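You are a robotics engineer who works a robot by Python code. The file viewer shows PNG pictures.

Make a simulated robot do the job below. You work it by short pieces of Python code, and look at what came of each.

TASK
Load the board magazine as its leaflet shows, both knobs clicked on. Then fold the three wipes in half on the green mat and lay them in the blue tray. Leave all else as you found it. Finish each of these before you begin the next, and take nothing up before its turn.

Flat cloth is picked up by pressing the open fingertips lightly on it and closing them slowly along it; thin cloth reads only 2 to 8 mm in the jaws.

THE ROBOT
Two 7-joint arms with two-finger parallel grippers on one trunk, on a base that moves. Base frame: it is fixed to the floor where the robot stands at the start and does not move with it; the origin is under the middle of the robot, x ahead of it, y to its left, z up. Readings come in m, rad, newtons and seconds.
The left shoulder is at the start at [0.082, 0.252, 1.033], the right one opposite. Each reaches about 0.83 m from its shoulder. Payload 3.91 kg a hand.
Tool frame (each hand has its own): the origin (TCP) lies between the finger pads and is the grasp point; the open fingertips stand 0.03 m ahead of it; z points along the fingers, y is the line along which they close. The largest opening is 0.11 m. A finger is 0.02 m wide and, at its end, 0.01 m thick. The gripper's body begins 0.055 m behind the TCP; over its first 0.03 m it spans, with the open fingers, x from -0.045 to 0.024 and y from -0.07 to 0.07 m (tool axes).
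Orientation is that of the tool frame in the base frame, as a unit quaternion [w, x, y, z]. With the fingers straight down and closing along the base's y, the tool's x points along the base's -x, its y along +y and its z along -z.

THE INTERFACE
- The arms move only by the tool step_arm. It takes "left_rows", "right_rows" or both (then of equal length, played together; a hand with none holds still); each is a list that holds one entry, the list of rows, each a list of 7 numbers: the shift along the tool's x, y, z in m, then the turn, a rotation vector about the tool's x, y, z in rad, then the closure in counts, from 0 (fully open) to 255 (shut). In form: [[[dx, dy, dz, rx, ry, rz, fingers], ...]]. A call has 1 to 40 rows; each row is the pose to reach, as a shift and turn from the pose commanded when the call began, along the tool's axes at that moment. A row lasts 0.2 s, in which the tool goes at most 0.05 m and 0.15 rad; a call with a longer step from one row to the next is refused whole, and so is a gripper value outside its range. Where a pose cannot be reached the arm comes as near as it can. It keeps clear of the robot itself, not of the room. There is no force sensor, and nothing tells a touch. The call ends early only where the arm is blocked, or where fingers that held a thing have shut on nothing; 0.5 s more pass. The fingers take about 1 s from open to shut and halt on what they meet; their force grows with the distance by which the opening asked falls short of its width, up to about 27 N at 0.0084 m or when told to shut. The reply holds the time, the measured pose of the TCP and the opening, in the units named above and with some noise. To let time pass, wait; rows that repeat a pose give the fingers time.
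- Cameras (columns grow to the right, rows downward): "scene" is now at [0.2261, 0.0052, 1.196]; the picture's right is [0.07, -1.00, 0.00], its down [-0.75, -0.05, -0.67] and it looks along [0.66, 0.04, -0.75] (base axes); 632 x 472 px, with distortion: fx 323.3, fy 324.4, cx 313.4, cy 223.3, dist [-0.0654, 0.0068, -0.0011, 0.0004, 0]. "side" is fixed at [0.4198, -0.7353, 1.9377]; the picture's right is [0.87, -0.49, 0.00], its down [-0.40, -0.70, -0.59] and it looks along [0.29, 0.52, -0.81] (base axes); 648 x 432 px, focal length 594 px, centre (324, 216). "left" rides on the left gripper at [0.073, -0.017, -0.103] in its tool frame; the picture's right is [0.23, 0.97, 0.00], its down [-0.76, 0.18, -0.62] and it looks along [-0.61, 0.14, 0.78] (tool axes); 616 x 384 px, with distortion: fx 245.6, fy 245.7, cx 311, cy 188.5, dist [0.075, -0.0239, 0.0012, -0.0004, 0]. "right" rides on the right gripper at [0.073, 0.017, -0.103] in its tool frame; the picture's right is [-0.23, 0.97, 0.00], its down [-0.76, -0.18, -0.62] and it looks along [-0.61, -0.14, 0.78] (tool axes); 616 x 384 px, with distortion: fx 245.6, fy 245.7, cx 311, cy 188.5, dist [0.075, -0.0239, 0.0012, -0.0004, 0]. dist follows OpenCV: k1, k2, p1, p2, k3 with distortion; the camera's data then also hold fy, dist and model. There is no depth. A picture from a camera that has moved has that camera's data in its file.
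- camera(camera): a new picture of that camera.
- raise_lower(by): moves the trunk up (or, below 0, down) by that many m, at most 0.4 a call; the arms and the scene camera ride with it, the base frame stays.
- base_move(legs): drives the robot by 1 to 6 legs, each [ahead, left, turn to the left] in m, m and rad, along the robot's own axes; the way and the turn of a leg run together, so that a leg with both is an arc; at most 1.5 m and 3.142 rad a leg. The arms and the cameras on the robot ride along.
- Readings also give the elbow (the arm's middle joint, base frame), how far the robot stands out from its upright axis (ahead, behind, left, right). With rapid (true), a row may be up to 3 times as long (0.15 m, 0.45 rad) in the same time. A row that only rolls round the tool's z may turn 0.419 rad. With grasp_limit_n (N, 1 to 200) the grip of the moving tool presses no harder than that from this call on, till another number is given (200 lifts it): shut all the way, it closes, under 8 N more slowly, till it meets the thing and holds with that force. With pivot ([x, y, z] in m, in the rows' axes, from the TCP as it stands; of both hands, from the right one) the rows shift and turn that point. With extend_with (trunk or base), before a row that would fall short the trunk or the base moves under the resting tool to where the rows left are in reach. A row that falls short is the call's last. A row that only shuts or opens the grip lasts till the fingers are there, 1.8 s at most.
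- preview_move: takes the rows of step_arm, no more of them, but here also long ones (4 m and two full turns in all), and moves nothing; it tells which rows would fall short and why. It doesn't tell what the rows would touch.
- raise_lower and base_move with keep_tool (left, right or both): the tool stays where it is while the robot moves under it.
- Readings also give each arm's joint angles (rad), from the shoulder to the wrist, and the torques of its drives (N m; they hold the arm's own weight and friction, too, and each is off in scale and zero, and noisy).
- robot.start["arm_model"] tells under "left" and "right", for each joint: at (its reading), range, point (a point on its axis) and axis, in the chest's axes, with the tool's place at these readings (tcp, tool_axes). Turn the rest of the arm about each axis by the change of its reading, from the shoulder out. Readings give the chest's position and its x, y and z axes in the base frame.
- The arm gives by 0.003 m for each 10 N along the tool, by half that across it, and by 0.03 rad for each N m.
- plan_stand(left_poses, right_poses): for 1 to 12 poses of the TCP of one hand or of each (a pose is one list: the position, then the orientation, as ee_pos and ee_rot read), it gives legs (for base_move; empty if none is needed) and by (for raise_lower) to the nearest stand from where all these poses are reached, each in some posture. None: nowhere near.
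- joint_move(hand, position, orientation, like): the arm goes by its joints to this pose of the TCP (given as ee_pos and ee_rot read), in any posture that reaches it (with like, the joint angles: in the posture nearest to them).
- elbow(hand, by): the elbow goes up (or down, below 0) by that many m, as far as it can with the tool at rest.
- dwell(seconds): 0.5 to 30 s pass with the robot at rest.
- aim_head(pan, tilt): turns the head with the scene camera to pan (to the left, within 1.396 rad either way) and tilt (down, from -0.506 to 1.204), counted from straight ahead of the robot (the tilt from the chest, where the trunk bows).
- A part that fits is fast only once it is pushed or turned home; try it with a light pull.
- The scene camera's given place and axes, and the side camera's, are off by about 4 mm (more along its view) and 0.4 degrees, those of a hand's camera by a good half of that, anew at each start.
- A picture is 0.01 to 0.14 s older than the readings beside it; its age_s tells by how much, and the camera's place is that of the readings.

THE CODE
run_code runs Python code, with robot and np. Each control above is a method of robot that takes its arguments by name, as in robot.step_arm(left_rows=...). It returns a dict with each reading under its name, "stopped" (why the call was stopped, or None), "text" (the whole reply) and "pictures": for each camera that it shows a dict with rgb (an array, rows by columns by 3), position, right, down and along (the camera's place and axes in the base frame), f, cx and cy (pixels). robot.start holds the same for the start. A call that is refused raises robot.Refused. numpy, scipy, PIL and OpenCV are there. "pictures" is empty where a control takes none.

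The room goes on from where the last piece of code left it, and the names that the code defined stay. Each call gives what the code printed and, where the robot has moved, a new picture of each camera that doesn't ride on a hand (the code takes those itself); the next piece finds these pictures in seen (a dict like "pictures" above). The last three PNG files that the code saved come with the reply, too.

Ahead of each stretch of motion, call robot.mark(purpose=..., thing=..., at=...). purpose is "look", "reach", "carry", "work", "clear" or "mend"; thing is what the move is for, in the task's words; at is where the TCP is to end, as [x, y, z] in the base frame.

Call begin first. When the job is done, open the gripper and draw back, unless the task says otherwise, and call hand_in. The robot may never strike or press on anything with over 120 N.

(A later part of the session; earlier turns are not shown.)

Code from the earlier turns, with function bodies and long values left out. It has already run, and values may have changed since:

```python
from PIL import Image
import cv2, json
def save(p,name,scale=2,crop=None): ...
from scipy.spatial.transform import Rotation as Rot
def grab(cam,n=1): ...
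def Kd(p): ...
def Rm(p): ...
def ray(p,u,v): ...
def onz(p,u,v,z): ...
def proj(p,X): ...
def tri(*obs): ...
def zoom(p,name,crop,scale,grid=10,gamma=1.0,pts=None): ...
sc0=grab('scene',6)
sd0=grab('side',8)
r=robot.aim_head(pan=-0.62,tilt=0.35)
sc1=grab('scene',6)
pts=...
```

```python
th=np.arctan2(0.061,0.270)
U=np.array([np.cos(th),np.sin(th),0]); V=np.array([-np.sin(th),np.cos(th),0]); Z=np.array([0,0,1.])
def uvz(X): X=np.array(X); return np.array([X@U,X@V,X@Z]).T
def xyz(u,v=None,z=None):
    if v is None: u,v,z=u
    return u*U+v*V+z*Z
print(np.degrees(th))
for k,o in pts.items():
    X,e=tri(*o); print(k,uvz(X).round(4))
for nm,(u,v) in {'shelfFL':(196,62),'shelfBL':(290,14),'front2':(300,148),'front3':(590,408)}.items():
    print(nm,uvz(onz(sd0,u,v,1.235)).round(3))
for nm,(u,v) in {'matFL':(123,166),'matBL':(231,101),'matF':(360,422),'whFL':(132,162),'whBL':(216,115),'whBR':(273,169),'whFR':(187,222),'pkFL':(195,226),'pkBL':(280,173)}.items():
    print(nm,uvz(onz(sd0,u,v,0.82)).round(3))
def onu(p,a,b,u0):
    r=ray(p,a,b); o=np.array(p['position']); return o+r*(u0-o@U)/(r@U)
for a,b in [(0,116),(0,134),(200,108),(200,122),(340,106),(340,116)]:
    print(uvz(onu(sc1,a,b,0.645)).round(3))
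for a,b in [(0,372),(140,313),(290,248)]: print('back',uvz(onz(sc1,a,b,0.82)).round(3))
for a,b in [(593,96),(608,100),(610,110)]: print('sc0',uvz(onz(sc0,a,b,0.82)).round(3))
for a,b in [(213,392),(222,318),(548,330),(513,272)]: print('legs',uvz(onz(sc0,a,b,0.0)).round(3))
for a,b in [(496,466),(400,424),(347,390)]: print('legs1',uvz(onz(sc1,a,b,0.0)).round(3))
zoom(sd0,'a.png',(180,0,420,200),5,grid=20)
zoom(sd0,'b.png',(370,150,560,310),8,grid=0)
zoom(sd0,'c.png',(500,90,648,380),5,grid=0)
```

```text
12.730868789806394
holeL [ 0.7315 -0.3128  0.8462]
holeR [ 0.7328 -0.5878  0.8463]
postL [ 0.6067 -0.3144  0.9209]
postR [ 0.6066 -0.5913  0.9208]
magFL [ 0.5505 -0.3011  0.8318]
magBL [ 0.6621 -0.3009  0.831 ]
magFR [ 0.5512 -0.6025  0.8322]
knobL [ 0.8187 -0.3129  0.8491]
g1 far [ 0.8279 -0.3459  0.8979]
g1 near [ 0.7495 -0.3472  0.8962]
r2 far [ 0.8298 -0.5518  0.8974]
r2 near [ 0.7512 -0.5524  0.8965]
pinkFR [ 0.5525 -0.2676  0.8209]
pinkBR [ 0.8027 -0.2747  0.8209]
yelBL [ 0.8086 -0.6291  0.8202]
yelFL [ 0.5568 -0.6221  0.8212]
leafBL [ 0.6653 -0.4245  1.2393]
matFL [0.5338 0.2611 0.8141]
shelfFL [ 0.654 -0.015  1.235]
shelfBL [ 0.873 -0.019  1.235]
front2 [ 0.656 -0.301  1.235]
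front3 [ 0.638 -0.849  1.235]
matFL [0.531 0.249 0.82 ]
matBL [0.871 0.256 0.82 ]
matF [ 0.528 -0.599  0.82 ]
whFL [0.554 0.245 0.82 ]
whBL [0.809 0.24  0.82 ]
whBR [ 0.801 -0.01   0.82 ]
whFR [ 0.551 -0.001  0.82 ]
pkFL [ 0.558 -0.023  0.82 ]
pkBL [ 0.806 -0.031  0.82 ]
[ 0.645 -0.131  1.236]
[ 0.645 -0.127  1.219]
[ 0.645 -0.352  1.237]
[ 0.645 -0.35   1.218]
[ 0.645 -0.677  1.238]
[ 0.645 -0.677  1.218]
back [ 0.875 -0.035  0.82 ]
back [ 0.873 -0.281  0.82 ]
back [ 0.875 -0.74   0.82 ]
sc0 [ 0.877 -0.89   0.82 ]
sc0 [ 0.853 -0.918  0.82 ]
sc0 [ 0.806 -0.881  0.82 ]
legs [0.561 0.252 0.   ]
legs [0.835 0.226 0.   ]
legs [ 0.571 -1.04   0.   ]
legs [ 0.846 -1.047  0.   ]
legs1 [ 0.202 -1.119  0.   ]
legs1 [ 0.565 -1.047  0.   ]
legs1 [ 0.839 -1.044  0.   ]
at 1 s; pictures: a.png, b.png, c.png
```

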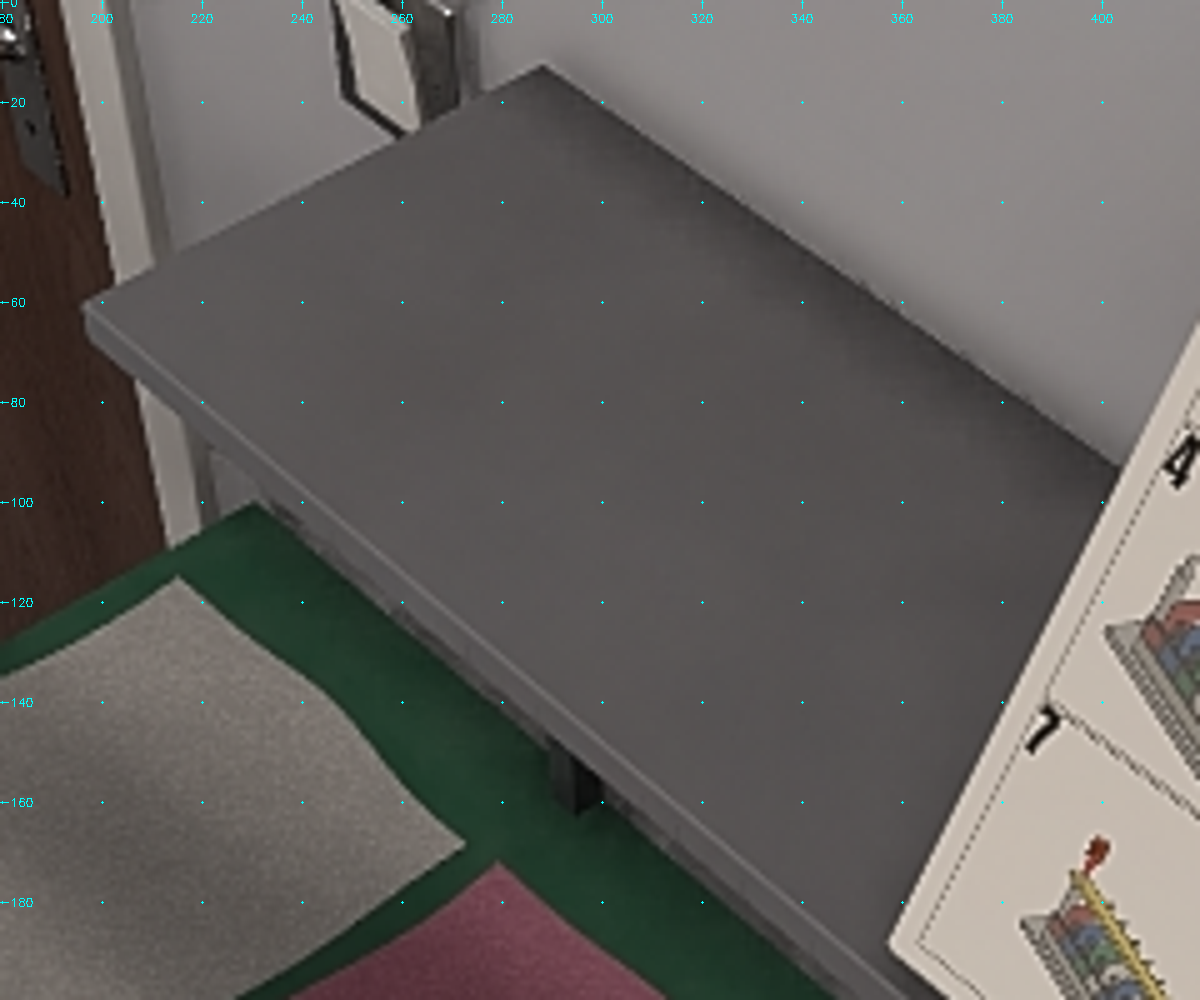

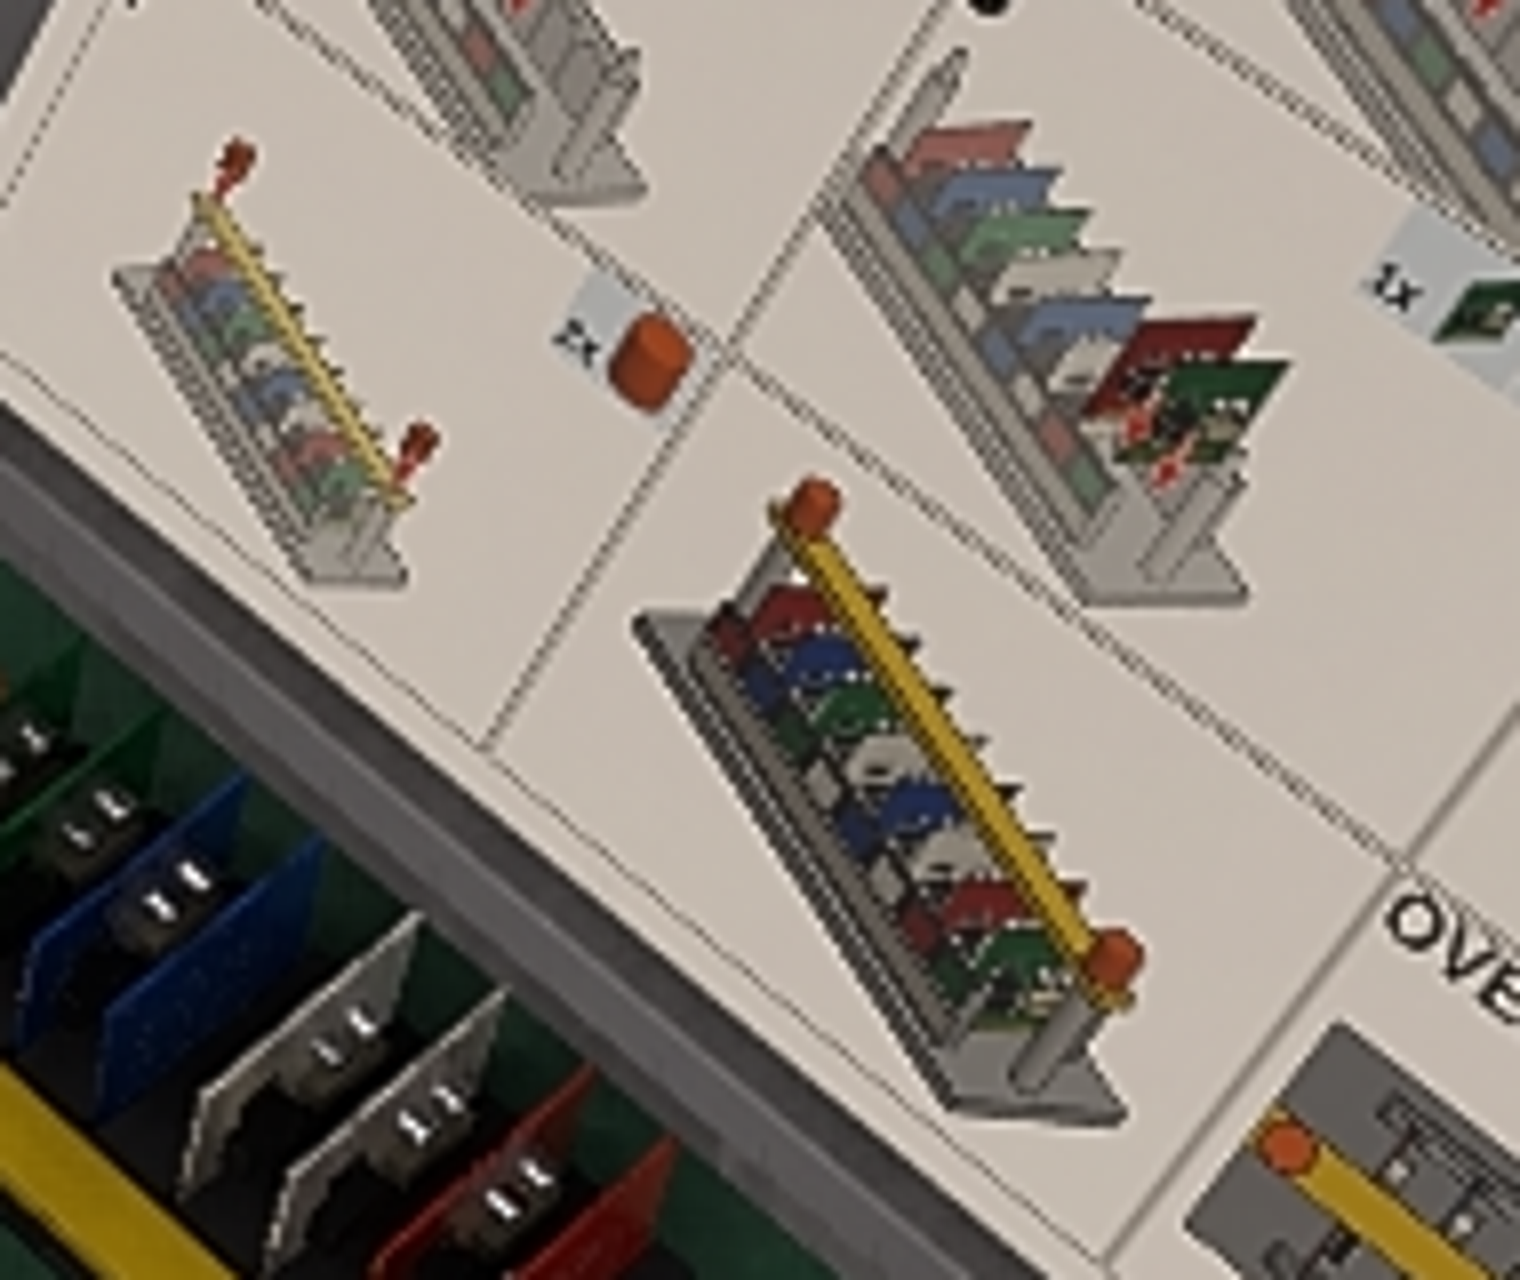

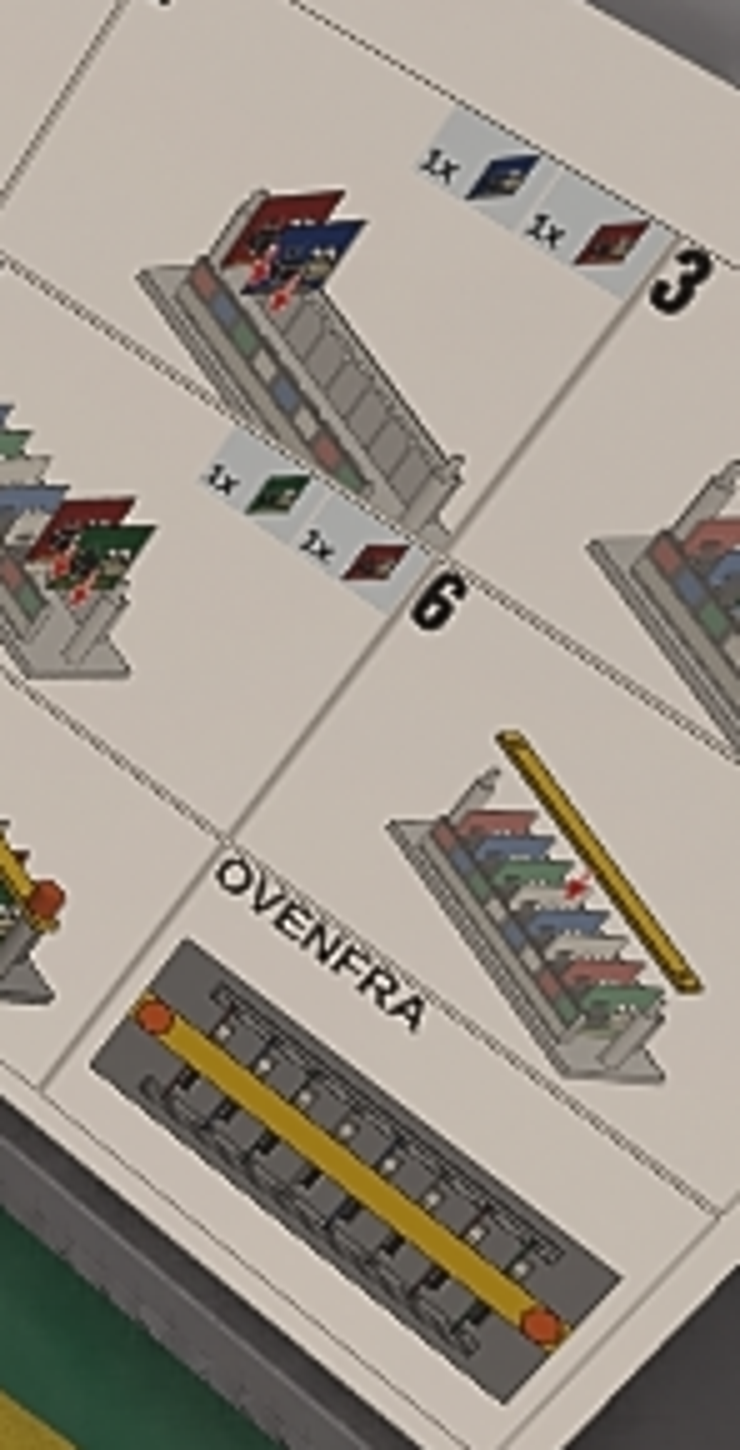

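```python
from scipy.optimize import least_squares
AM=robot.start['arm_model']
def fk_chest(hand,q):
    m=AM[hand]; P=np.array(m['point'],float); A=np.array(m['axis'],float)
    R=np.eye(3); t=np.zeros(3); pts=[]; axs=[]
    for i in range(7):
        p=R@P[i]+t; a=R@A[i]; a/=np.linalg.norm(a); pts.append(p); axs.append(a)
        Ri=Rot.from_rotvec(a*(q[i]-m['at'][i])).as_matrix()
        R=Ri@R; t=Ri@(t-p)+p
    T=np.array(m['tool_axes']).T
    return R@np.array(m['tcp'])+t, R@T, np.array(pts), np.array(axs)
def fk(hand,q,cp,cR):
    p,R,pts,axs=fk_chest(hand,q)
    return cR@p+cp, cR@R, pts@cR.T+cp, axs@cR.T
st=robot.start
cp0=np.array(st['chest position']); cR0=np.array(st['chest axes']).T
for h in('left','right'):
    p,R,pp,ax=fk(h,st[h+'_joint angles'],cp0,cR0); print(p.round(4),R.round(3).tolist(),pp.round(3).tolist())
def Rz(a): return Rot.from_rotvec([0,0,a]).as_matrix()
B=np.array([U,V,Z]).T
def tool(tilt=0,yaw=0,roll=0):
    # tilt>0: wrist leans toward the robot (camera side); yaw about vertical; roll about the U axis
    R0=np.array([[-1,0,0],[0,1,0],[0,0,-1.]])
    return B@Rz(np.radians(yaw))@Rot.from_rotvec([np.radians(roll),0,0]).as_matrix()@Rot.from_rotvec([0,-np.radians(tilt),0]).as_matrix()@R0
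print(tool(20).round(3))
def ik(hand,p,R,cp,cR,q0,ez=None,w=0.3):
    rg=np.array(AM[hand]['range'])
    def f(q):
        pp,RR,pts,_=fk(hand,q,cp,cR)
        e=[*(pp-p)*10,*Rot.from_matrix(RR@R.T).as_rotvec()*2,*(q-q0)*0.003]
        if ez is not None: e.append((pts[3][2]-ez)*w)
        return e
    s=least_squares(f,np.clip(q0,rg[:,0]+1e-3,rg[:,1]-1e-3),bounds=(rg[:,0],rg[:,1]))
    pp,RR,pts,_=fk(hand,s.x,cp,cR)
    return s.x,np.linalg.norm(pp-p),pts
def shelf_clear(pts):
    best=9
    for a,b,ra,rb in((pts[1],pts[3],.065,.065),(pts[3],pts[5],.062,.048)):
        for s in np.linspace(0,1,15):
            c=uvz(a+(b-a)*s); lo=np.array([.643,-.95,1.217]); hi=np.array([.88,-.01,1.24])
            best=min(best,np.linalg.norm(c-np.clip(c,lo,hi))-(ra+(rb-ra)*s))
    return best
for u0,v0 in((0.12,-0.27),):
    cp=xyz(u0,v0,0)+B@cp0; cR=B@cR0
    for ez in(1.15,1.05):
        q=np.array(st['right_joint angles'])
        for nm,tip,t,y in[('pick',(0.79,-0.35,0.90),20,0),('pick',(0.79,-0.55,0.90),20,0),('over',(0.69,-0.45,0.94),20,0),('ins',(0.606,-0.35,0.94),20,0),('ins',(0.606,-0.56,0.88),20,0),('pick0',(0.78,-0.44,0.90),0,0),('over0',(0.69,-0.45,0.94),0,0),('t',(0.6,-0.45,0.94),0,0),('t90',(0.6,-0.45,0.94),0,-90),('insF',(0.606,-0.47,0.94),0,-180)]:
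            R=tool(t,y); p=xyz(tip)-0.03*R[:,2]
            q,e,pp=ik('right',p,R,cp,cR,q,ez)
            print(ez,nm,q.round(2),round(e,4),uvz(pp[3]).round(2),uvz(pp[5]).round(2),round(shelf_clear(pp),3))
```

```text
[0.4258 0.087  1.063 ] [[-1.0, -0.008, -0.005], [-0.008, 1.0, -0.006], [0.005, -0.006, -1.0]] [[0.082, 0.182, 1.033], [0.082, 0.252, 1.033], [0.158, 0.298, 1.078], [0.348, 0.38, 1.19], [0.39, 0.291, 1.22], [0.427, 0.088, 1.253], [0.427, 0.088, 1.198]]
[ 0.368  -0.2226  1.0884] [[-1.0, 0.002, -0.011], [0.002, 1.0, -0.003], [0.011, -0.003, -1.0]] [[0.082, -0.182, 1.033], [0.082, -0.252, 1.033], [0.101, -0.319, 1.105], [0.171, -0.457, 1.281], [0.246, -0.389, 1.296], [0.37, -0.222, 1.278], [0.37, -0.222, 1.223]]
[[-0.917 -0.22   0.334]
 [-0.207  0.975  0.075]
 [-0.342  0.    -0.94 ]]
1.15 pick [-0.85  2.57  1.57  1.64 -1.79  1.25 -2.06] 0.0482 [ 0.49 -0.68  1.07] [ 0.67 -0.42  1.09] 0.077
1.15 pick [-0.49  2.47  1.01  1.45 -1.39  1.12 -2.44] 0.0 [ 0.45 -0.71  1.15] [ 0.71 -0.55  1.11] 0.045
1.15 over [-0.51  2.45  1.31  1.85 -1.53  1.37 -2.  ] 0.0 [ 0.45 -0.71  1.15] [ 0.61 -0.45  1.15] 0.028
1.15 ins [-0.65  2.57  1.57  2.08 -1.59  1.51 -1.63] 0.0125 [ 0.48 -0.68  1.13] [ 0.53 -0.37  1.15] 0.088
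1.15 ins [-0.19  2.09  0.84  2.23 -1.61  1.17 -2.03] 0.0 [ 0.35 -0.8   1.15] [ 0.53 -0.56  1.09] 0.124
1.15 pick0 [-0.83  2.57  1.57  1.36 -1.48  1.51 -2.35] 0.0348 [ 0.49 -0.68  1.08] [ 0.73 -0.48  1.11] 0.056
1.15 over0 [-0.69  2.57  1.52  1.5  -1.34  1.69 -2.21] 0.0005 [ 0.49 -0.68  1.12] [ 0.69 -0.45  1.16] 0.009
1.15 t [-0.51  2.43  1.37  1.89 -1.2   1.57 -2.  ] 0.0 [ 0.45 -0.72  1.15] [ 0.6  -0.45  1.16] 0.023
1.15 t90 [-0.51  2.43  1.37  1.89 -1.2   1.57 -0.43] 0.0 [ 0.45 -0.72  1.15] [ 0.6  -0.45  1.16] 0.023
1.15 insF [-0.49  2.39  1.33  1.88 -1.2   1.57  1.08] 0.0 [ 0.44 -0.73  1.15] [ 0.61 -0.47  1.16] 0.02
1.05 pick [-0.85  2.57  1.57  1.64 -1.79  1.25 -2.06] 0.0482 [ 0.49 -0.68  1.07] [ 0.67 -0.42  1.09] 0.078
1.05 pick [-0.93  2.4   1.72  1.45 -1.78  1.49 -2.44] 0.0 [ 0.47 -0.72  1.05] [ 0.71 -0.55  1.11] 0.062
1.05 over [-0.95  2.46  1.88  1.85 -1.78  1.73 -2.03] 0.0 [ 0.48 -0.71  1.05] [ 0.61 -0.45  1.15] 0.028
1.05 ins [-0.65  2.57  1.58  2.08 -1.6   1.52 -1.63] 0.0125 [ 0.48 -0.68  1.13] [ 0.53 -0.37  1.15] 0.088
1.05 ins [-0.88  1.98  1.65  2.23 -1.75  1.51 -2.07] 0.0 [ 0.36 -0.82  1.05] [ 0.53 -0.56  1.09] 0.124
1.05 pick0 [-0.83  2.57  1.57  1.36 -1.48  1.51 -2.35] 0.0348 [ 0.49 -0.68  1.08] [ 0.73 -0.48  1.11] 0.056
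1.05 over0 [-0.77  2.57  1.63  1.5  -1.4   1.76 -2.19] 0.0006 [ 0.49 -0.68  1.1 ] [ 0.69 -0.45  1.16] 0.009
1.05 t [-0.95  2.46  1.93  1.89 -1.43  1.92 -1.91] 0.0 [ 0.48 -0.71  1.05] [ 0.6  -0.45  1.16] 0.023
1.05 t90 [-0.95  2.46  1.93  1.89 -1.43  1.92 -0.34] 0.0 [ 0.48 -0.71  1.05] [ 0.6  -0.45  1.16] 0.023
1.05 insF [-0.95  2.41  1.93  1.88 -1.43  1.92  1.17] 0.0 [ 0.47 -0.72  1.05] [ 0.61 -0.47  1.16] 0.02
at 1 s; pictures: none, as the robot has not moved
```

```python
for u0,v0 in((0.12,-0.27),):
    cp=xyz(u0,v0,0)+B@cp0; cR=B@cR0
    for ez in(1.10,1.0):
        q=np.array([2.2,0.7,-1.3,1.85,-1.6,1.5,-2.0])
        for nm,tip,t,y in[('pick',(0.79,-0.35,0.90),20,0),('pick',(0.79,-0.55,0.90),20,0),('over',(0.69,-0.45,0.94),20,0),('ins',(0.606,-0.35,0.94),20,0),('ins',(0.606,-0.56,0.88),20,0),('pick0',(0.78,-0.44,0.90),0,0),('over0',(0.69,-0.45,0.94),0,0),('t',(0.6,-0.45,0.94),0,0),('t90',(0.6,-0.45,0.94),0,-90),('insF',(0.606,-0.47,0.94),0,-180)]:
            R=tool(t,y); p=xyz(tip)-0.03*R[:,2]
            q,e,pp=ik('right',p,R,cp,cR,q,ez)
            print(ez,nm,q.round(2),round(e,4),uvz(pp[3]).round(2),uvz(pp[5]).round(2),round(shelf_clear(pp),3))
qs=np.array(st['right_joint angles'])
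R=B.T@tool(20); p=np.array([0.42,-0.27,1.0])
for ez in(1.1,1.05):
    q1,e,pp=ik('right',p,R,cp0,cR0,np.array([2.2,0.7,-1.3,1.85,-1.6,1.5,-2.0]),ez); print(q1.round(2),e)
    for s in np.linspace(0,1,9):
        a,b,c,_=fk('right',qs+(q1-qs)*s,cp0,cR0); print(a.round(2),b[:,2].round(2),c[3].round(2))
```

```text
1.1 pick [ 2.38  0.3  -1.69  1.3  -1.65  1.38 -2.12] 0.0 [ 0.52 -0.59  1.1 ] [ 0.71 -0.35  1.11] 0.06
1.1 pick [ 2.44  0.74 -1.78  1.45 -1.59  1.31 -2.42] 0.0 [ 0.46 -0.72  1.1 ] [ 0.71 -0.55  1.11] 0.06
1.1 over [ 2.41  0.71 -1.54  1.85 -1.66  1.55 -2.01] 0.0 [ 0.47 -0.72  1.1 ] [ 0.61 -0.45  1.15] 0.028
1.1 ins [ 2.37  0.49 -1.43  2.03 -1.65  1.69 -1.62] 0.0 [ 0.5  -0.65  1.1 ] [ 0.53 -0.35  1.15] 0.084
1.1 ins [ 2.64  1.14 -1.93  2.23 -1.68  1.34 -2.04] 0.0 [ 0.35 -0.81  1.1 ] [ 0.53 -0.56  1.09] 0.124
1.1 pick0 [ 2.39  0.33 -1.73  1.   -1.35  1.61 -2.49] 0.0 [ 0.52 -0.6   1.1 ] [ 0.78 -0.44  1.12] 0.049
1.1 over0 [ 2.39  0.57 -1.53  1.5  -1.39  1.75 -2.2 ] 0.0 [ 0.49 -0.68  1.1 ] [ 0.69 -0.45  1.16] 0.009
1.1 t [ 2.41  0.72 -1.49  1.89 -1.32  1.74 -1.95] 0.0 [ 0.46 -0.72  1.1 ] [ 0.6  -0.45  1.16] 0.023
1.1 t90 [ 2.41  0.72 -1.49  1.89 -1.32  1.74 -0.38] 0.0 [ 0.46 -0.72  1.1 ] [ 0.6  -0.45  1.16] 0.023
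1.1 insF [ 2.42  0.77 -1.51  1.88 -1.32  1.74  1.14] 0.0 [ 0.45 -0.73  1.1 ] [ 0.61 -0.47  1.16] 0.02
1.0 pick [ 2.02  0.24 -1.1   1.3  -2.13  1.74 -2.24] 0.0 [ 0.53 -0.57  1.  ] [ 0.71 -0.35  1.11] 0.062
1.0 pick [ 1.99  0.68 -1.06  1.45 -1.99  1.67 -2.5 ] 0.0 [ 0.47 -0.71  1.  ] [ 0.71 -0.55  1.11] 0.062
1.0 over [ 1.99  0.6  -0.99  1.85 -1.93  1.92 -2.09] 0.0 [ 0.49 -0.69  1.  ] [ 0.61 -0.45  1.15] 0.028
1.0 ins [ 2.05  0.4  -1.08  2.03 -1.85  2.01 -1.68] 0.0 [ 0.52 -0.63  1.01] [ 0.53 -0.35  1.15] 0.084
1.0 ins [ 1.88  1.11 -1.06  2.23 -1.82  1.68 -2.1 ] 0.0 [ 0.37 -0.81  1.  ] [ 0.53 -0.56  1.09] 0.124
1.0 pick0 [ 2.02  0.24 -0.89  1.   -2.08  2.01 -2.55] 0.0 [ 0.53 -0.58  1.  ] [ 0.78 -0.44  1.12] 0.049
1.0 over0 [ 2.12  0.51 -1.11  1.5  -1.65  2.01 -2.18] 0.0 [ 0.51 -0.66  1.03] [ 0.69 -0.45  1.16] 0.009
1.0 t [ 2.09  0.65 -1.09  1.89 -1.48  2.01 -1.9 ] 0.0 [ 0.48 -0.7   1.03] [ 0.6  -0.45  1.16] 0.023
1.0 t90 [ 2.09  0.65 -1.09  1.89 -1.48  2.01 -0.33] 0.0 [ 0.48 -0.7   1.03] [ 0.6  -0.45  1.16] 0.023
1.0 insF [ 2.09  0.7  -1.08  1.88 -1.49  2.01  1.19] 0.0 [ 0.47 -0.72  1.03] [ 0.61 -0.47  1.16] 0.02
[ 2.56  1.14 -1.46  2.32 -1.45  1.67 -1.95] 3.862337340018993e-07
[ 0.37 -0.22  1.09] [-0.01 -0.   -1.  ] [ 0.17 -0.46  1.28]
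[ 0.36 -0.31  1.1 ] [ 0.1   0.02 -0.99] [ 0.1  -0.5   1.26]
[ 0.35 -0.37  1.09] [ 0.18  0.08 -0.98] [ 0.06 -0.54  1.21]
[ 0.35 -0.4   1.06] [ 0.22  0.15 -0.96] [ 0.04 -0.56  1.15]
[ 0.35 -0.4   1.03] [ 0.24  0.23 -0.94] [ 0.06 -0.58  1.09]
[ 0.37 -0.38  1.  ] [ 0.24  0.27 -0.93] [ 0.09 -0.59  1.05]
[ 0.39 -0.34  0.99] [ 0.24  0.25 -0.94] [ 0.14 -0.58  1.04]
[ 0.41 -0.3   0.99] [ 0.27  0.16 -0.95] [ 0.2  -0.57  1.06]
[ 0.42 -0.27  1.  ] [ 0.34 -0.   -0.94] [ 0.23 -0.54  1.1 ]
[ 2.17  1.08 -1.02  2.32 -1.52  1.86 -1.94] 2.8464312848070025e-07
[ 0.37 -0.22  1.09] [-0.01 -0.   -1.  ] [ 0.17 -0.46  1.28]
[ 0.36 -0.3   1.1 ] [ 0.08  0.01 -1.  ] [ 0.11 -0.5   1.25]
[ 0.35 -0.36  1.09] [ 0.14  0.05 -0.99] [ 0.08 -0.54  1.21]
[ 0.35 -0.39  1.06] [ 0.18  0.1  -0.98] [ 0.06 -0.56  1.15]
[ 0.35 -0.4   1.03] [ 0.2   0.15 -0.97] [ 0.07 -0.58  1.1 ]
[ 0.37 -0.39  1.01] [ 0.2   0.18 -0.96] [ 0.1  -0.58  1.05]
[ 0.39 -0.35  0.99] [ 0.22  0.17 -0.96] [ 0.15 -0.58  1.03]
[ 0.41 -0.31  0.99] [ 0.26  0.11 -0.96] [ 0.21 -0.56  1.03]
[ 0.42 -0.27  1.  ] [ 0.34 -0.   -0.94] [ 0.26 -0.53  1.05]
at 1 s; pictures: none, as the robot has not moved
```

```python
S={}
def upd(r):
    for k,v in r.items():
        if k not in('pictures','text'): S[k]=v
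    return r
upd(r)
def show(r=None,hands=('right',)):
    if r is not None: upd(r)
    print('t',S['clock'],'stopped',S['stopped'])
    for h in hands:
        p,R=pose(h)
        print(h,'tcp',uvz(p).round(4),'tip',uvz(p+.03*R[:,2]).round(4),'w',S[h+'_grip_width'],'elbow',uvz(S[h+'_elbow']).round(3),'q',S[h+'_joint angles'],'tq',S[h+'_joint torques'])
def pose(h):
    q=S[h+'_ee_rot']; return np.array(S[h+'_ee_pos'],float),Rot.from_quat([q[1],q[2],q[3],q[0]]).as_matrix()
def quat(R):
    q=Rot.from_matrix(R).as_quat(); return [float(q[3]),float(q[0]),float(q[1]),float(q[2])]
d=xyz(0.12,-0.27,0)[:2]; a=th-0.002
v=Rz(-a/2)[:2,:2]@d*(a/2)/np.sin(a/2)
print(v)
robot.mark(purpose='reach',thing='board magazine',at=xyz(0.49,-0.49,1.089).tolist())
r=robot.base_move(legs=[[float(v[0]),float(v[1]),float(a)]]); upd(r)
print(r['text'])
r=robot.aim_head(pan=-0.42,tilt=0.72); upd(r)
print(uvz([*S['robot x, y, heading'][:2],0]))
sc2=grab('scene',8)
save(sc2,'a.png',2.5)
```

```text
[ 0.14975224 -0.25539745]
clock: 4.7
left_ee_pos: [0.5733, -0.0619, 1.0632]
left_ee_rot: [-0.002, -0.112, 0.994, -0.003]
left_grip_width: 0.1099
left_joint angles: [2.691, 0.482, -1.522, 1.819, 2.108, -1.724, 1.401]
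left_joint torques: [19.24, -0.24, 4.16, -2.31, -0.02, -0.16, 0.03]
left_elbow: [0.434, 0.207, 1.1901]
right_ee_pos: [0.5839, -0.3765, 1.0886]
right_ee_rot: [-0.004, -0.107, 0.994, -0.001]
right_grip_width: 0.1099
right_joint angles: [0.326, 2.412, 0.824, 2.066, -0.677, 1.496, -2.211]
right_joint torques: [8.16, 4.87, 5.31, -5.31, 0.0, 0.04, 0.06]
right_elbow: [0.4412, -0.648, 1.2811]
trunk travel left (down, up): [-0.294, 0.221]
robot x, y, heading: [0.1759, -0.2384, 0.218]
stands out: [0.47, 0.32, 0.44, 0.54]
chest position: [0.2399, -0.2243, 1.0441]
chest axes: [[0.81, 0.1786, -0.5586], [-0.2153, 0.9766, 0.0001], [0.5455, 0.1202, 0.8295]]
head pan, tilt: [-0.618, 0.351]
[ 0.11911455 -0.27142213  0.        ]
at 6 s; pictures: scene, side, a.png
```

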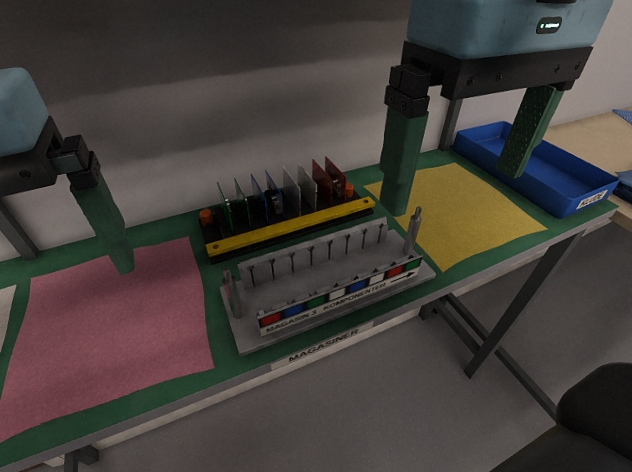

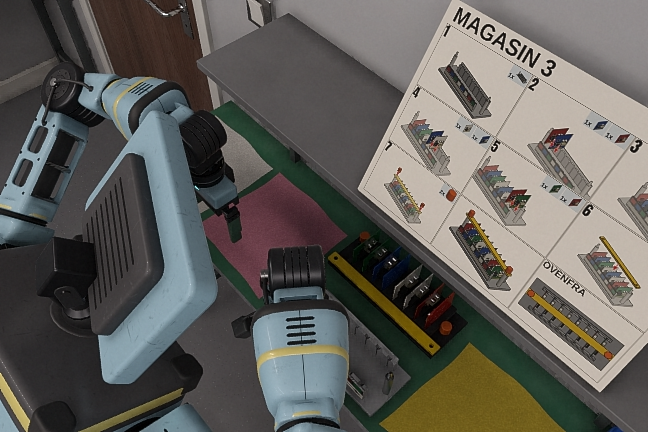

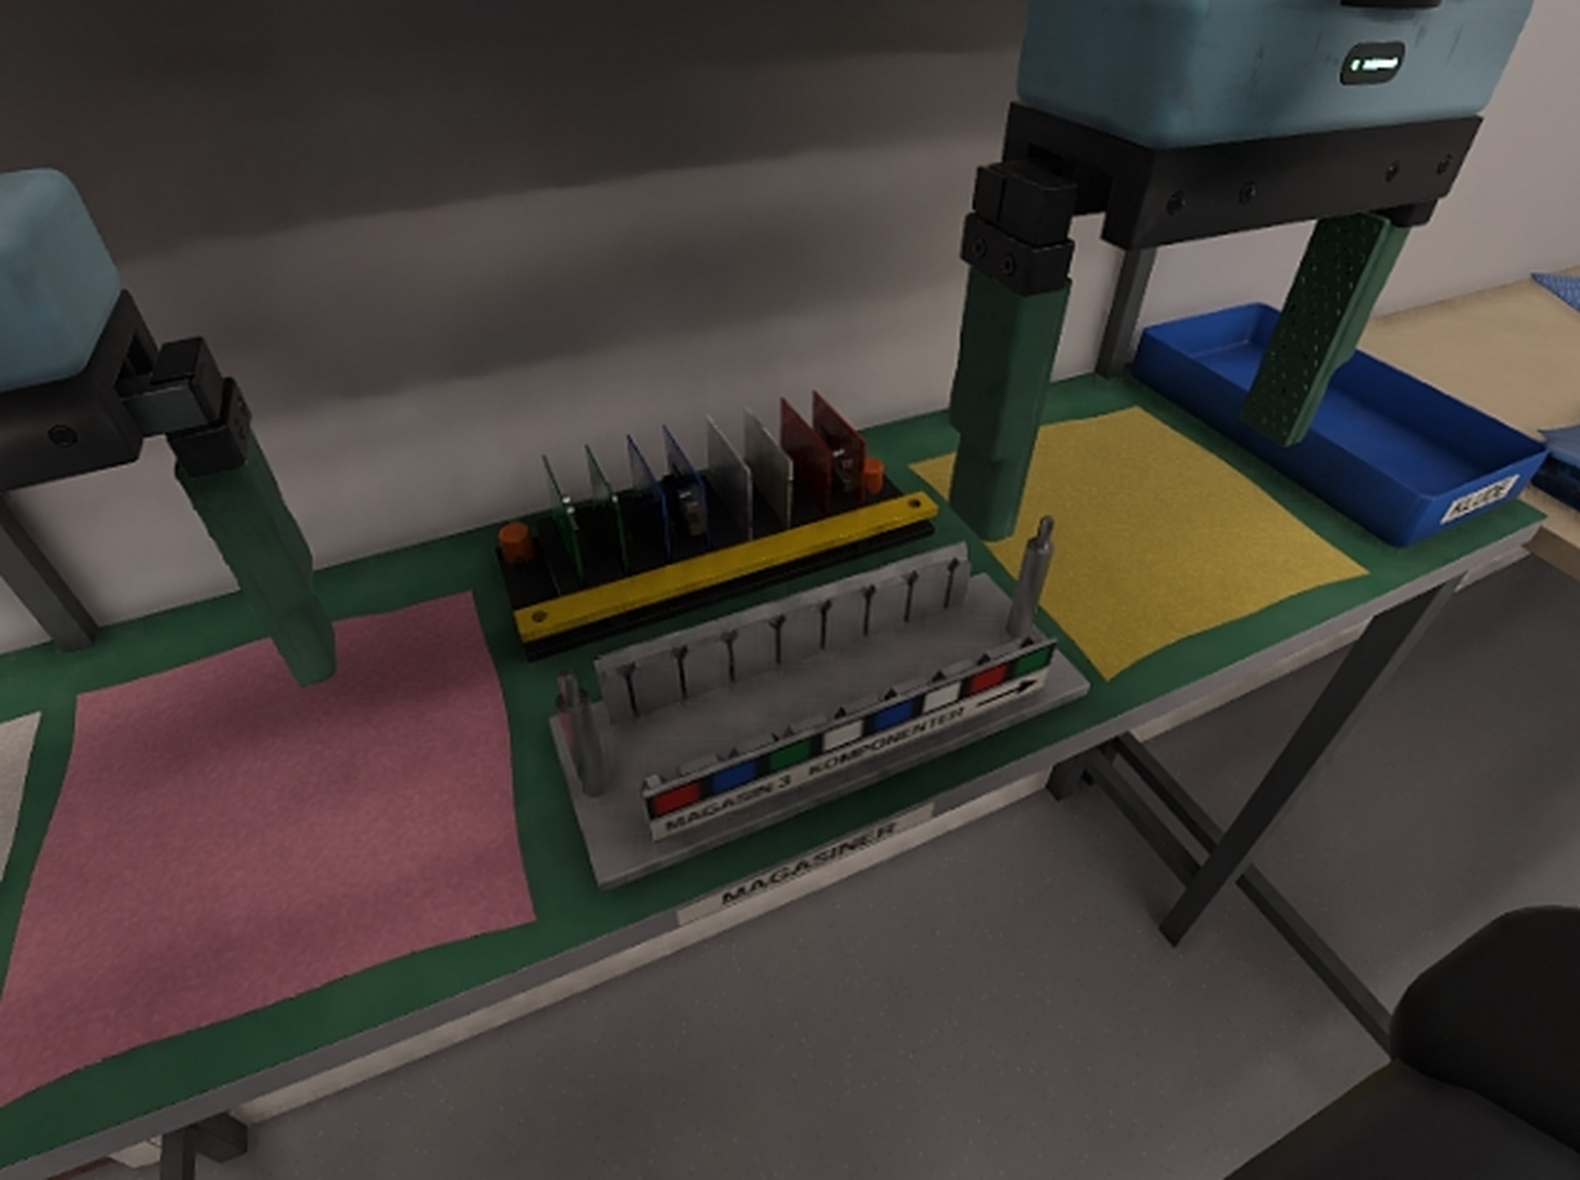

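```python
rA=grab('right',8); lA=grab('left',6)
poseA=pose('right')
def chest(): return np.array(S['chest position']),np.array(S['chest axes']).T
cp,cR=chest()
R=tool(12); p=xyz(0.575,-0.515,1.0)
q1,e,pp=ik('right',p,R,cp,cR,np.array([2.2,0.7,-1.3,1.85,-1.6,1.5,-2.0]),1.08); print(q1.round(2),e,shelf_clear(pp))
qs=np.array(S['right_joint angles'])
for s in np.linspace(0,1,9):
    a,b,c,_=fk('right',qs+(q1-qs)*s,cp,cR); print(uvz(a).round(3),uvz(c[3]).round(2),uvz(c[5]).round(2),round(shelf_clear(c),3))
save(rA,'a.png',2)
zoom(sc2,'b.png',(190,145,450,365),6,gamma=0.7)
```

```text
[ 2.34  0.94 -1.27  2.11 -1.44  1.81 -1.97] 1.6702355833594352e-07 0.06387230021313527
[ 0.486 -0.496  1.088] [ 0.29 -0.73  1.28] [ 0.49 -0.5   1.28] 0.111
[ 0.486 -0.582  1.102] [ 0.23 -0.78  1.25] [ 0.47 -0.59  1.29] 0.133
[ 0.478 -0.646  1.091] [ 0.19 -0.82  1.19] [ 0.45 -0.67  1.28] 0.15
[ 0.477 -0.681  1.061] [ 0.18 -0.84  1.13] [ 0.44 -0.72  1.24] 0.154
[ 0.489 -0.682  1.026] [ 0.2  -0.86  1.07] [ 0.45 -0.74  1.2 ] 0.141
[ 0.513 -0.656  0.999] [ 0.25 -0.85  1.03] [ 0.48 -0.72  1.18] 0.116
[ 0.539 -0.611  0.987] [ 0.31 -0.84  1.02] [ 0.52 -0.67  1.17] 0.089
[ 0.561 -0.56   0.989] [ 0.36 -0.81  1.04] [ 0.53 -0.6   1.17] 0.069
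[ 0.575 -0.515  1.   ] [ 0.41 -0.78  1.08] [ 0.54 -0.51  1.19] 0.064
at 6 s; pictures: a.png, b.png
```

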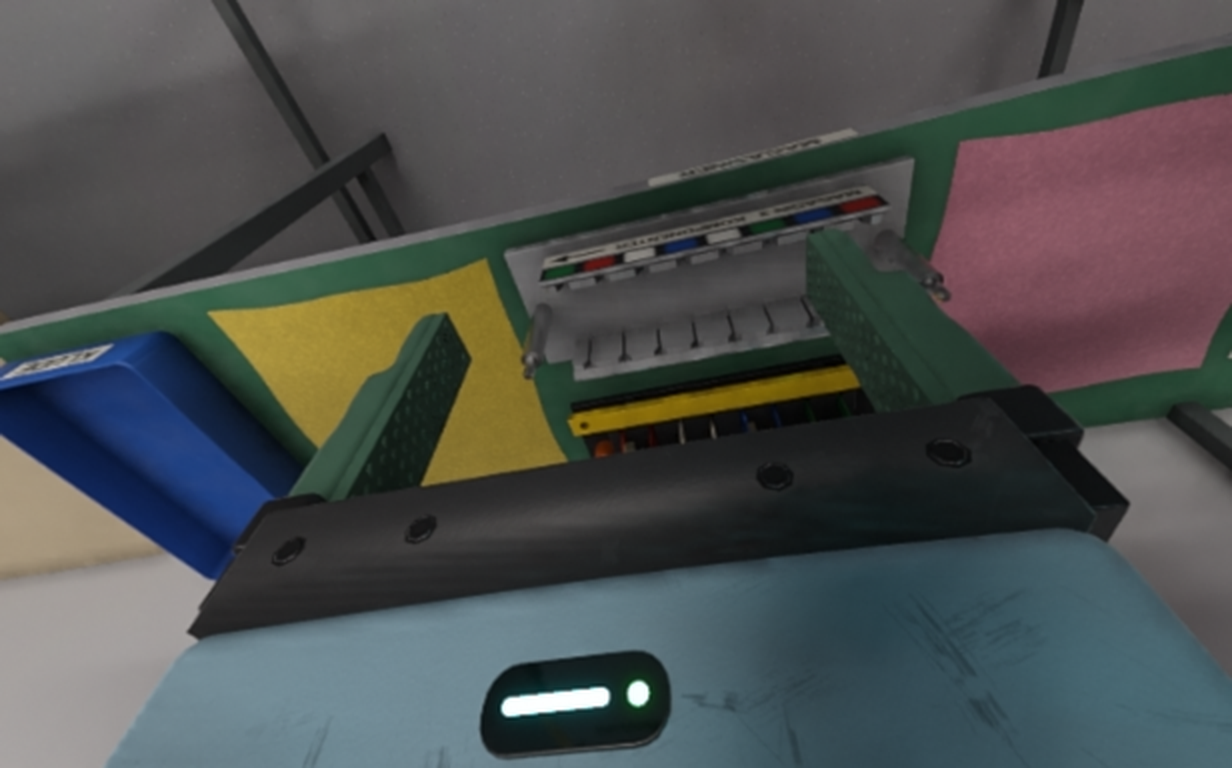

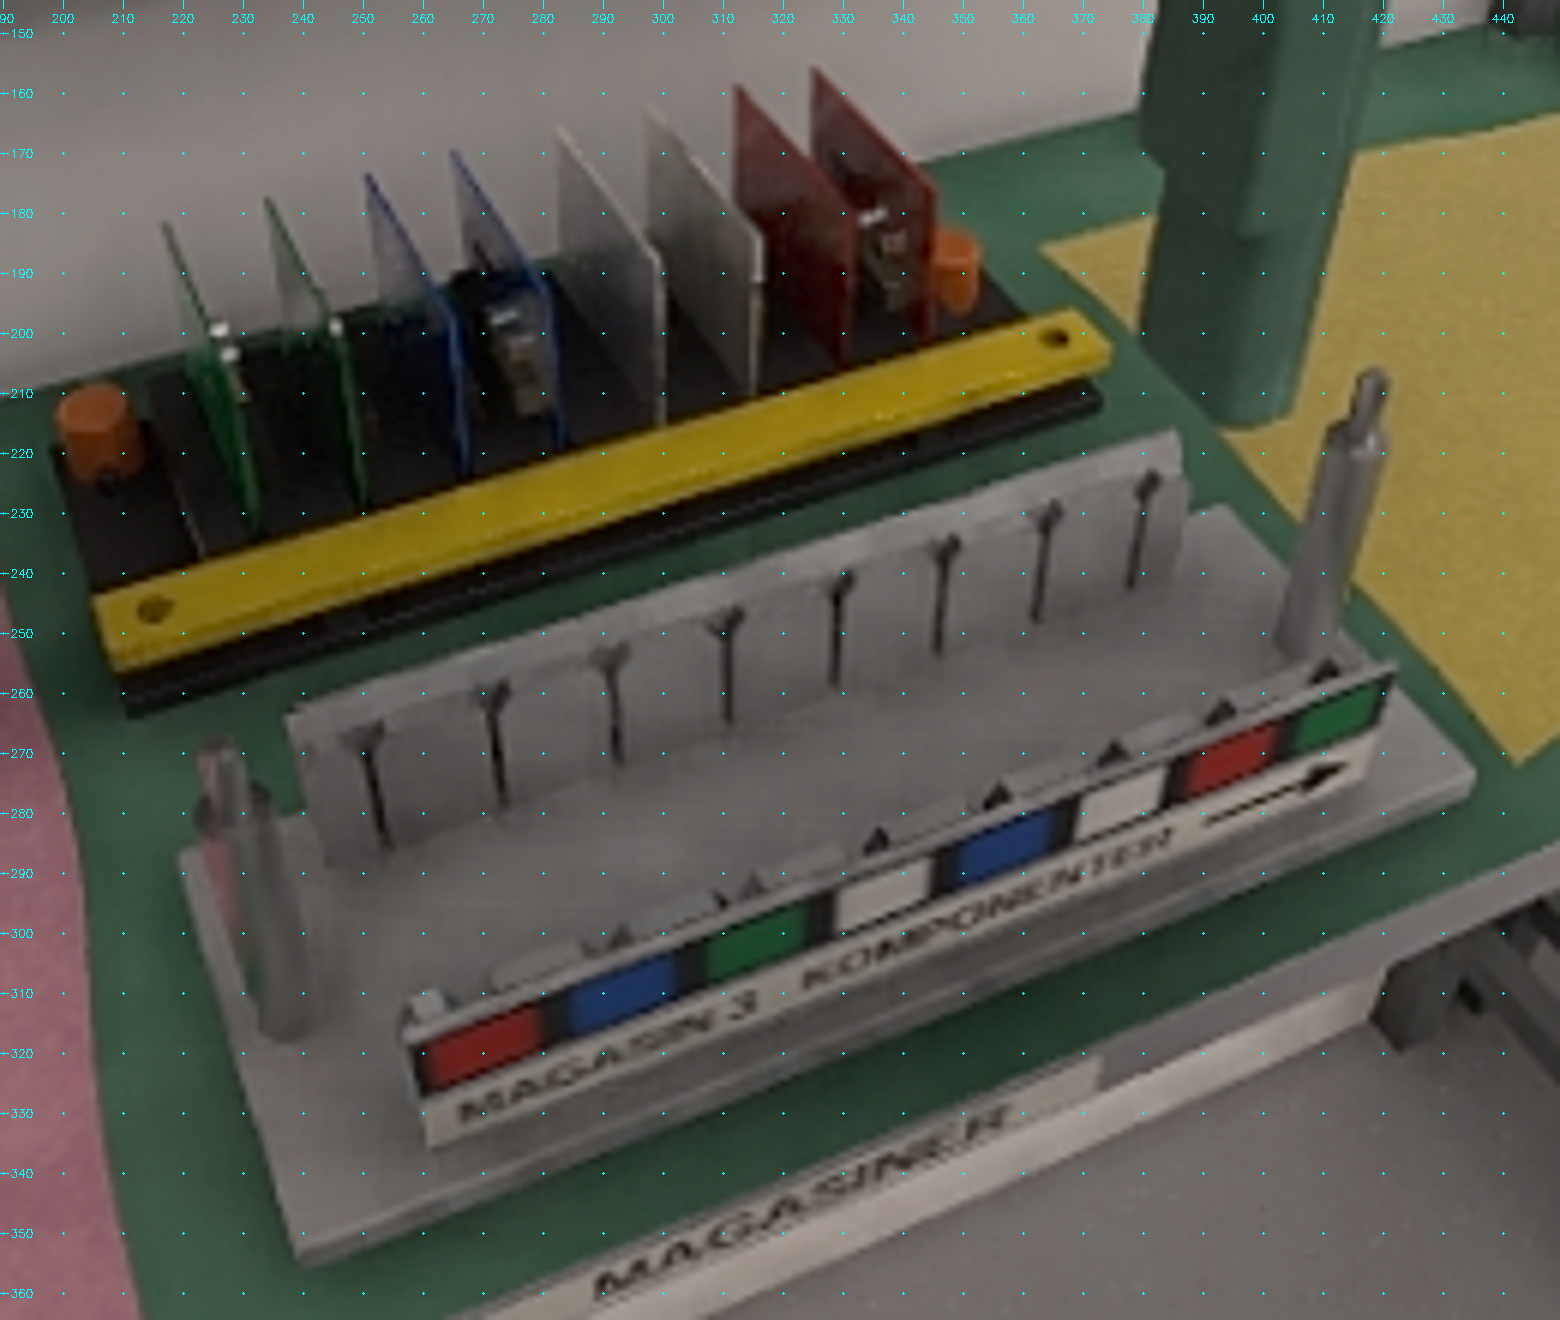

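```python
robot.mark(purpose='reach',thing='red board',at=p.tolist())
r=robot.joint_move(hand='right',position=p.tolist(),orientation=quat(R),like=q1.tolist()); show(r)
print(r['text'])
rB=grab('right',8); poseB=pose('right')
def up(p,name,crop,scale,gamma=0.8,pts=None,grid=10): zoom(p,name,crop,scale,grid,gamma,pts)
save(rB,'a.png',2.5)
```

```text
t 10.8 stopped None
right tcp [ 0.5748 -0.515   0.9997] tip [ 0.5812 -0.515   0.9704] w 0.1099 elbow [ 0.415 -0.776  1.071] q [2.295, 0.935, -1.213, 2.112, -1.461, 1.843, -1.965] tq [12.15, -0.96, 7.61, -1.51, -0.26, -0.16, 0.08]
clock: 10.8
left_ee_pos: [0.5732, -0.0621, 1.0633]
left_ee_rot: [-0.002, -0.112, 0.994, -0.003]
left_grip_width: 0.1099
left_joint angles: [2.693, 0.48, -1.52, 1.817, 2.108, -1.726, 1.401]
left_joint torques: [18.83, 0.01, 4.29, -1.95, -0.02, -0.13, 0.05]
left_elbow: [0.4341, 0.2069, 1.1893]
right_ee_pos: [0.6742, -0.3757, 0.9997]
right_ee_rot: [0.106, -0.11, 0.988, 0.013]
right_grip_width: 0.1099
right_joint angles: [2.295, 0.935, -1.213, 2.112, -1.461, 1.843, -1.965]
right_joint torques: [12.15, -0.96, 7.61, -1.51, -0.26, -0.16, 0.08]
right_elbow: [0.5759, -0.665, 1.0709]
trunk travel left (down, up): [-0.294, 0.221]
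robot x, y, heading: [0.176, -0.2385, 0.218]
stands out: [0.49, 0.32, 0.44, 0.57]
chest position: [0.24, -0.2243, 1.0431]
chest axes: [[0.8097, 0.1786, -0.559], [-0.2153, 0.9765, 0.0], [0.5459, 0.1203, 0.8292]]
head pan, tilt: [-0.421, 0.719]
at 11 s; pictures: scene, side, a.png
```

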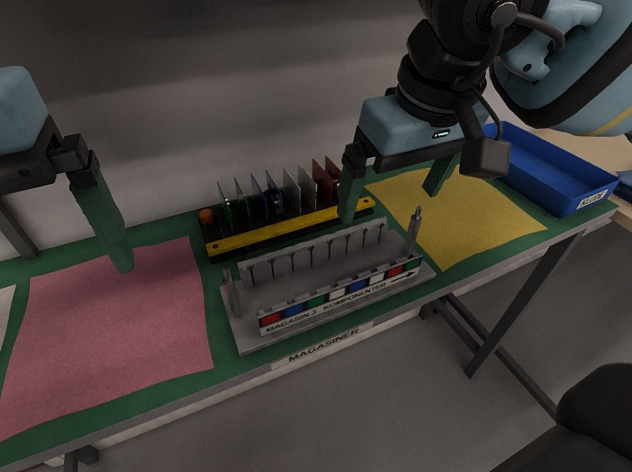

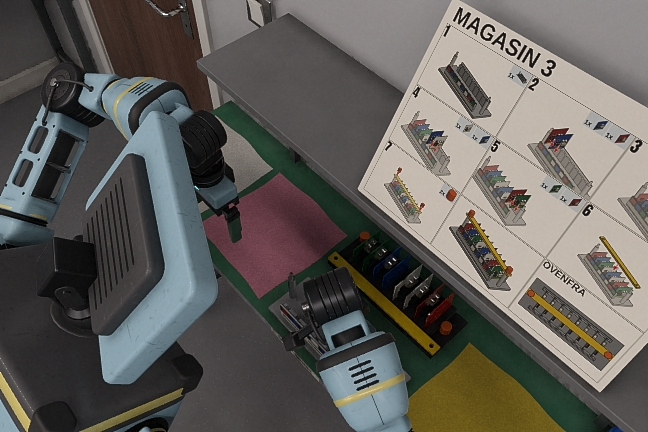

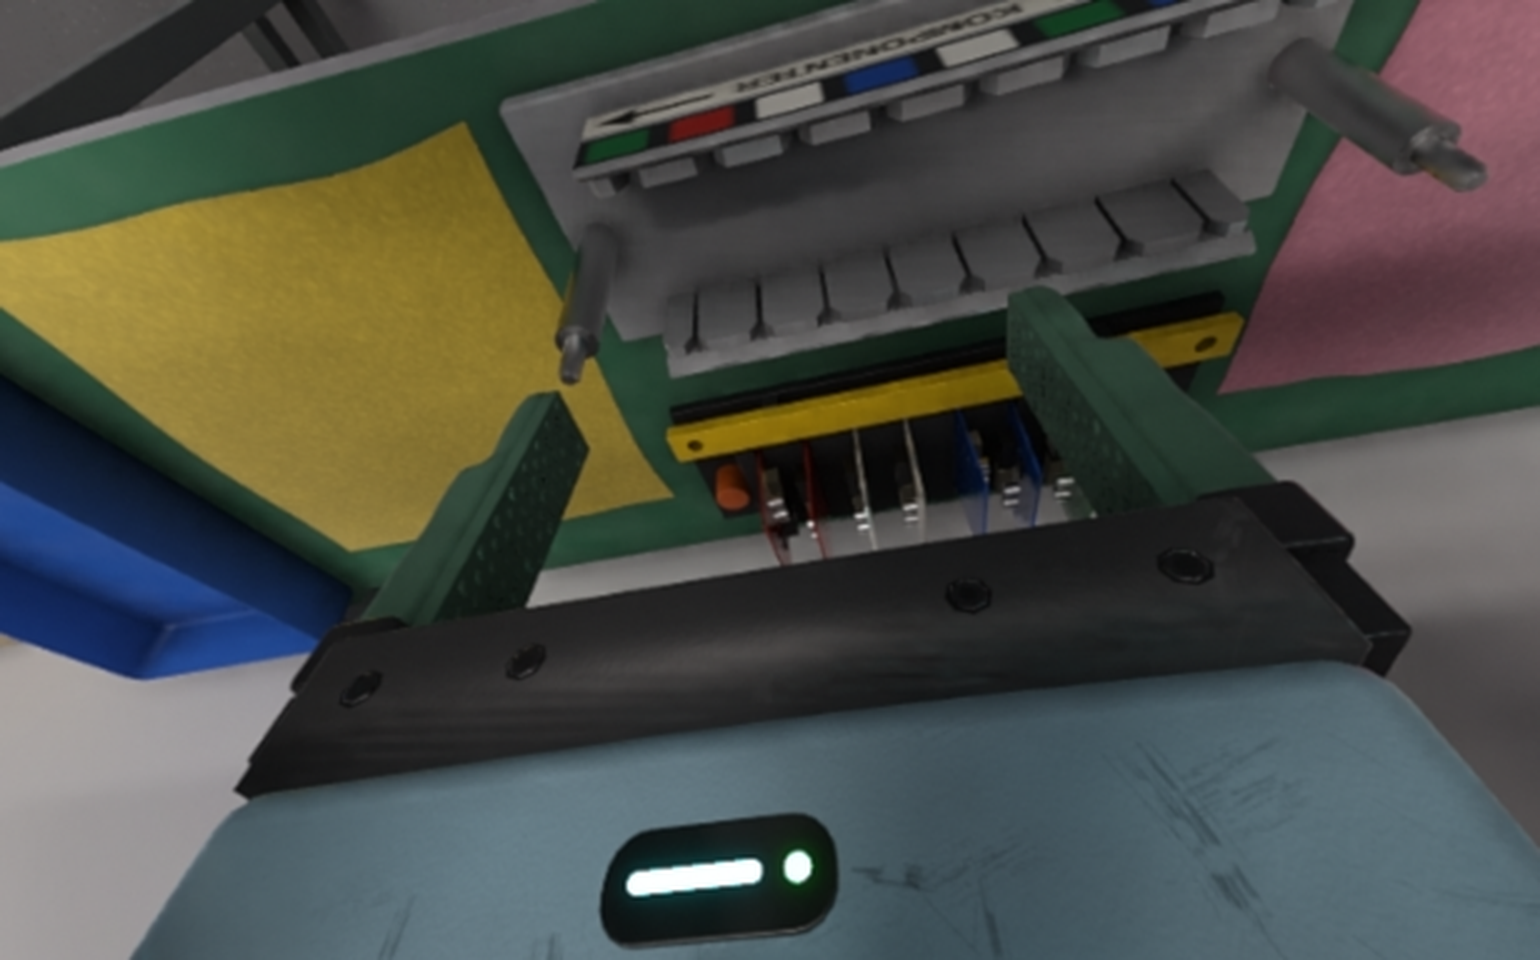

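```python
zoom(rB,'a.png',(190,0,400,160),7,gamma=0.7)
zoom(rB,'b.png',(390,0,605,150),7,gamma=0.7)
zoom(rB,'c.png',(260,140,450,235),8,gamma=0.6)
```

```text
at 11 s; pictures: a.png, b.png, c.png
```

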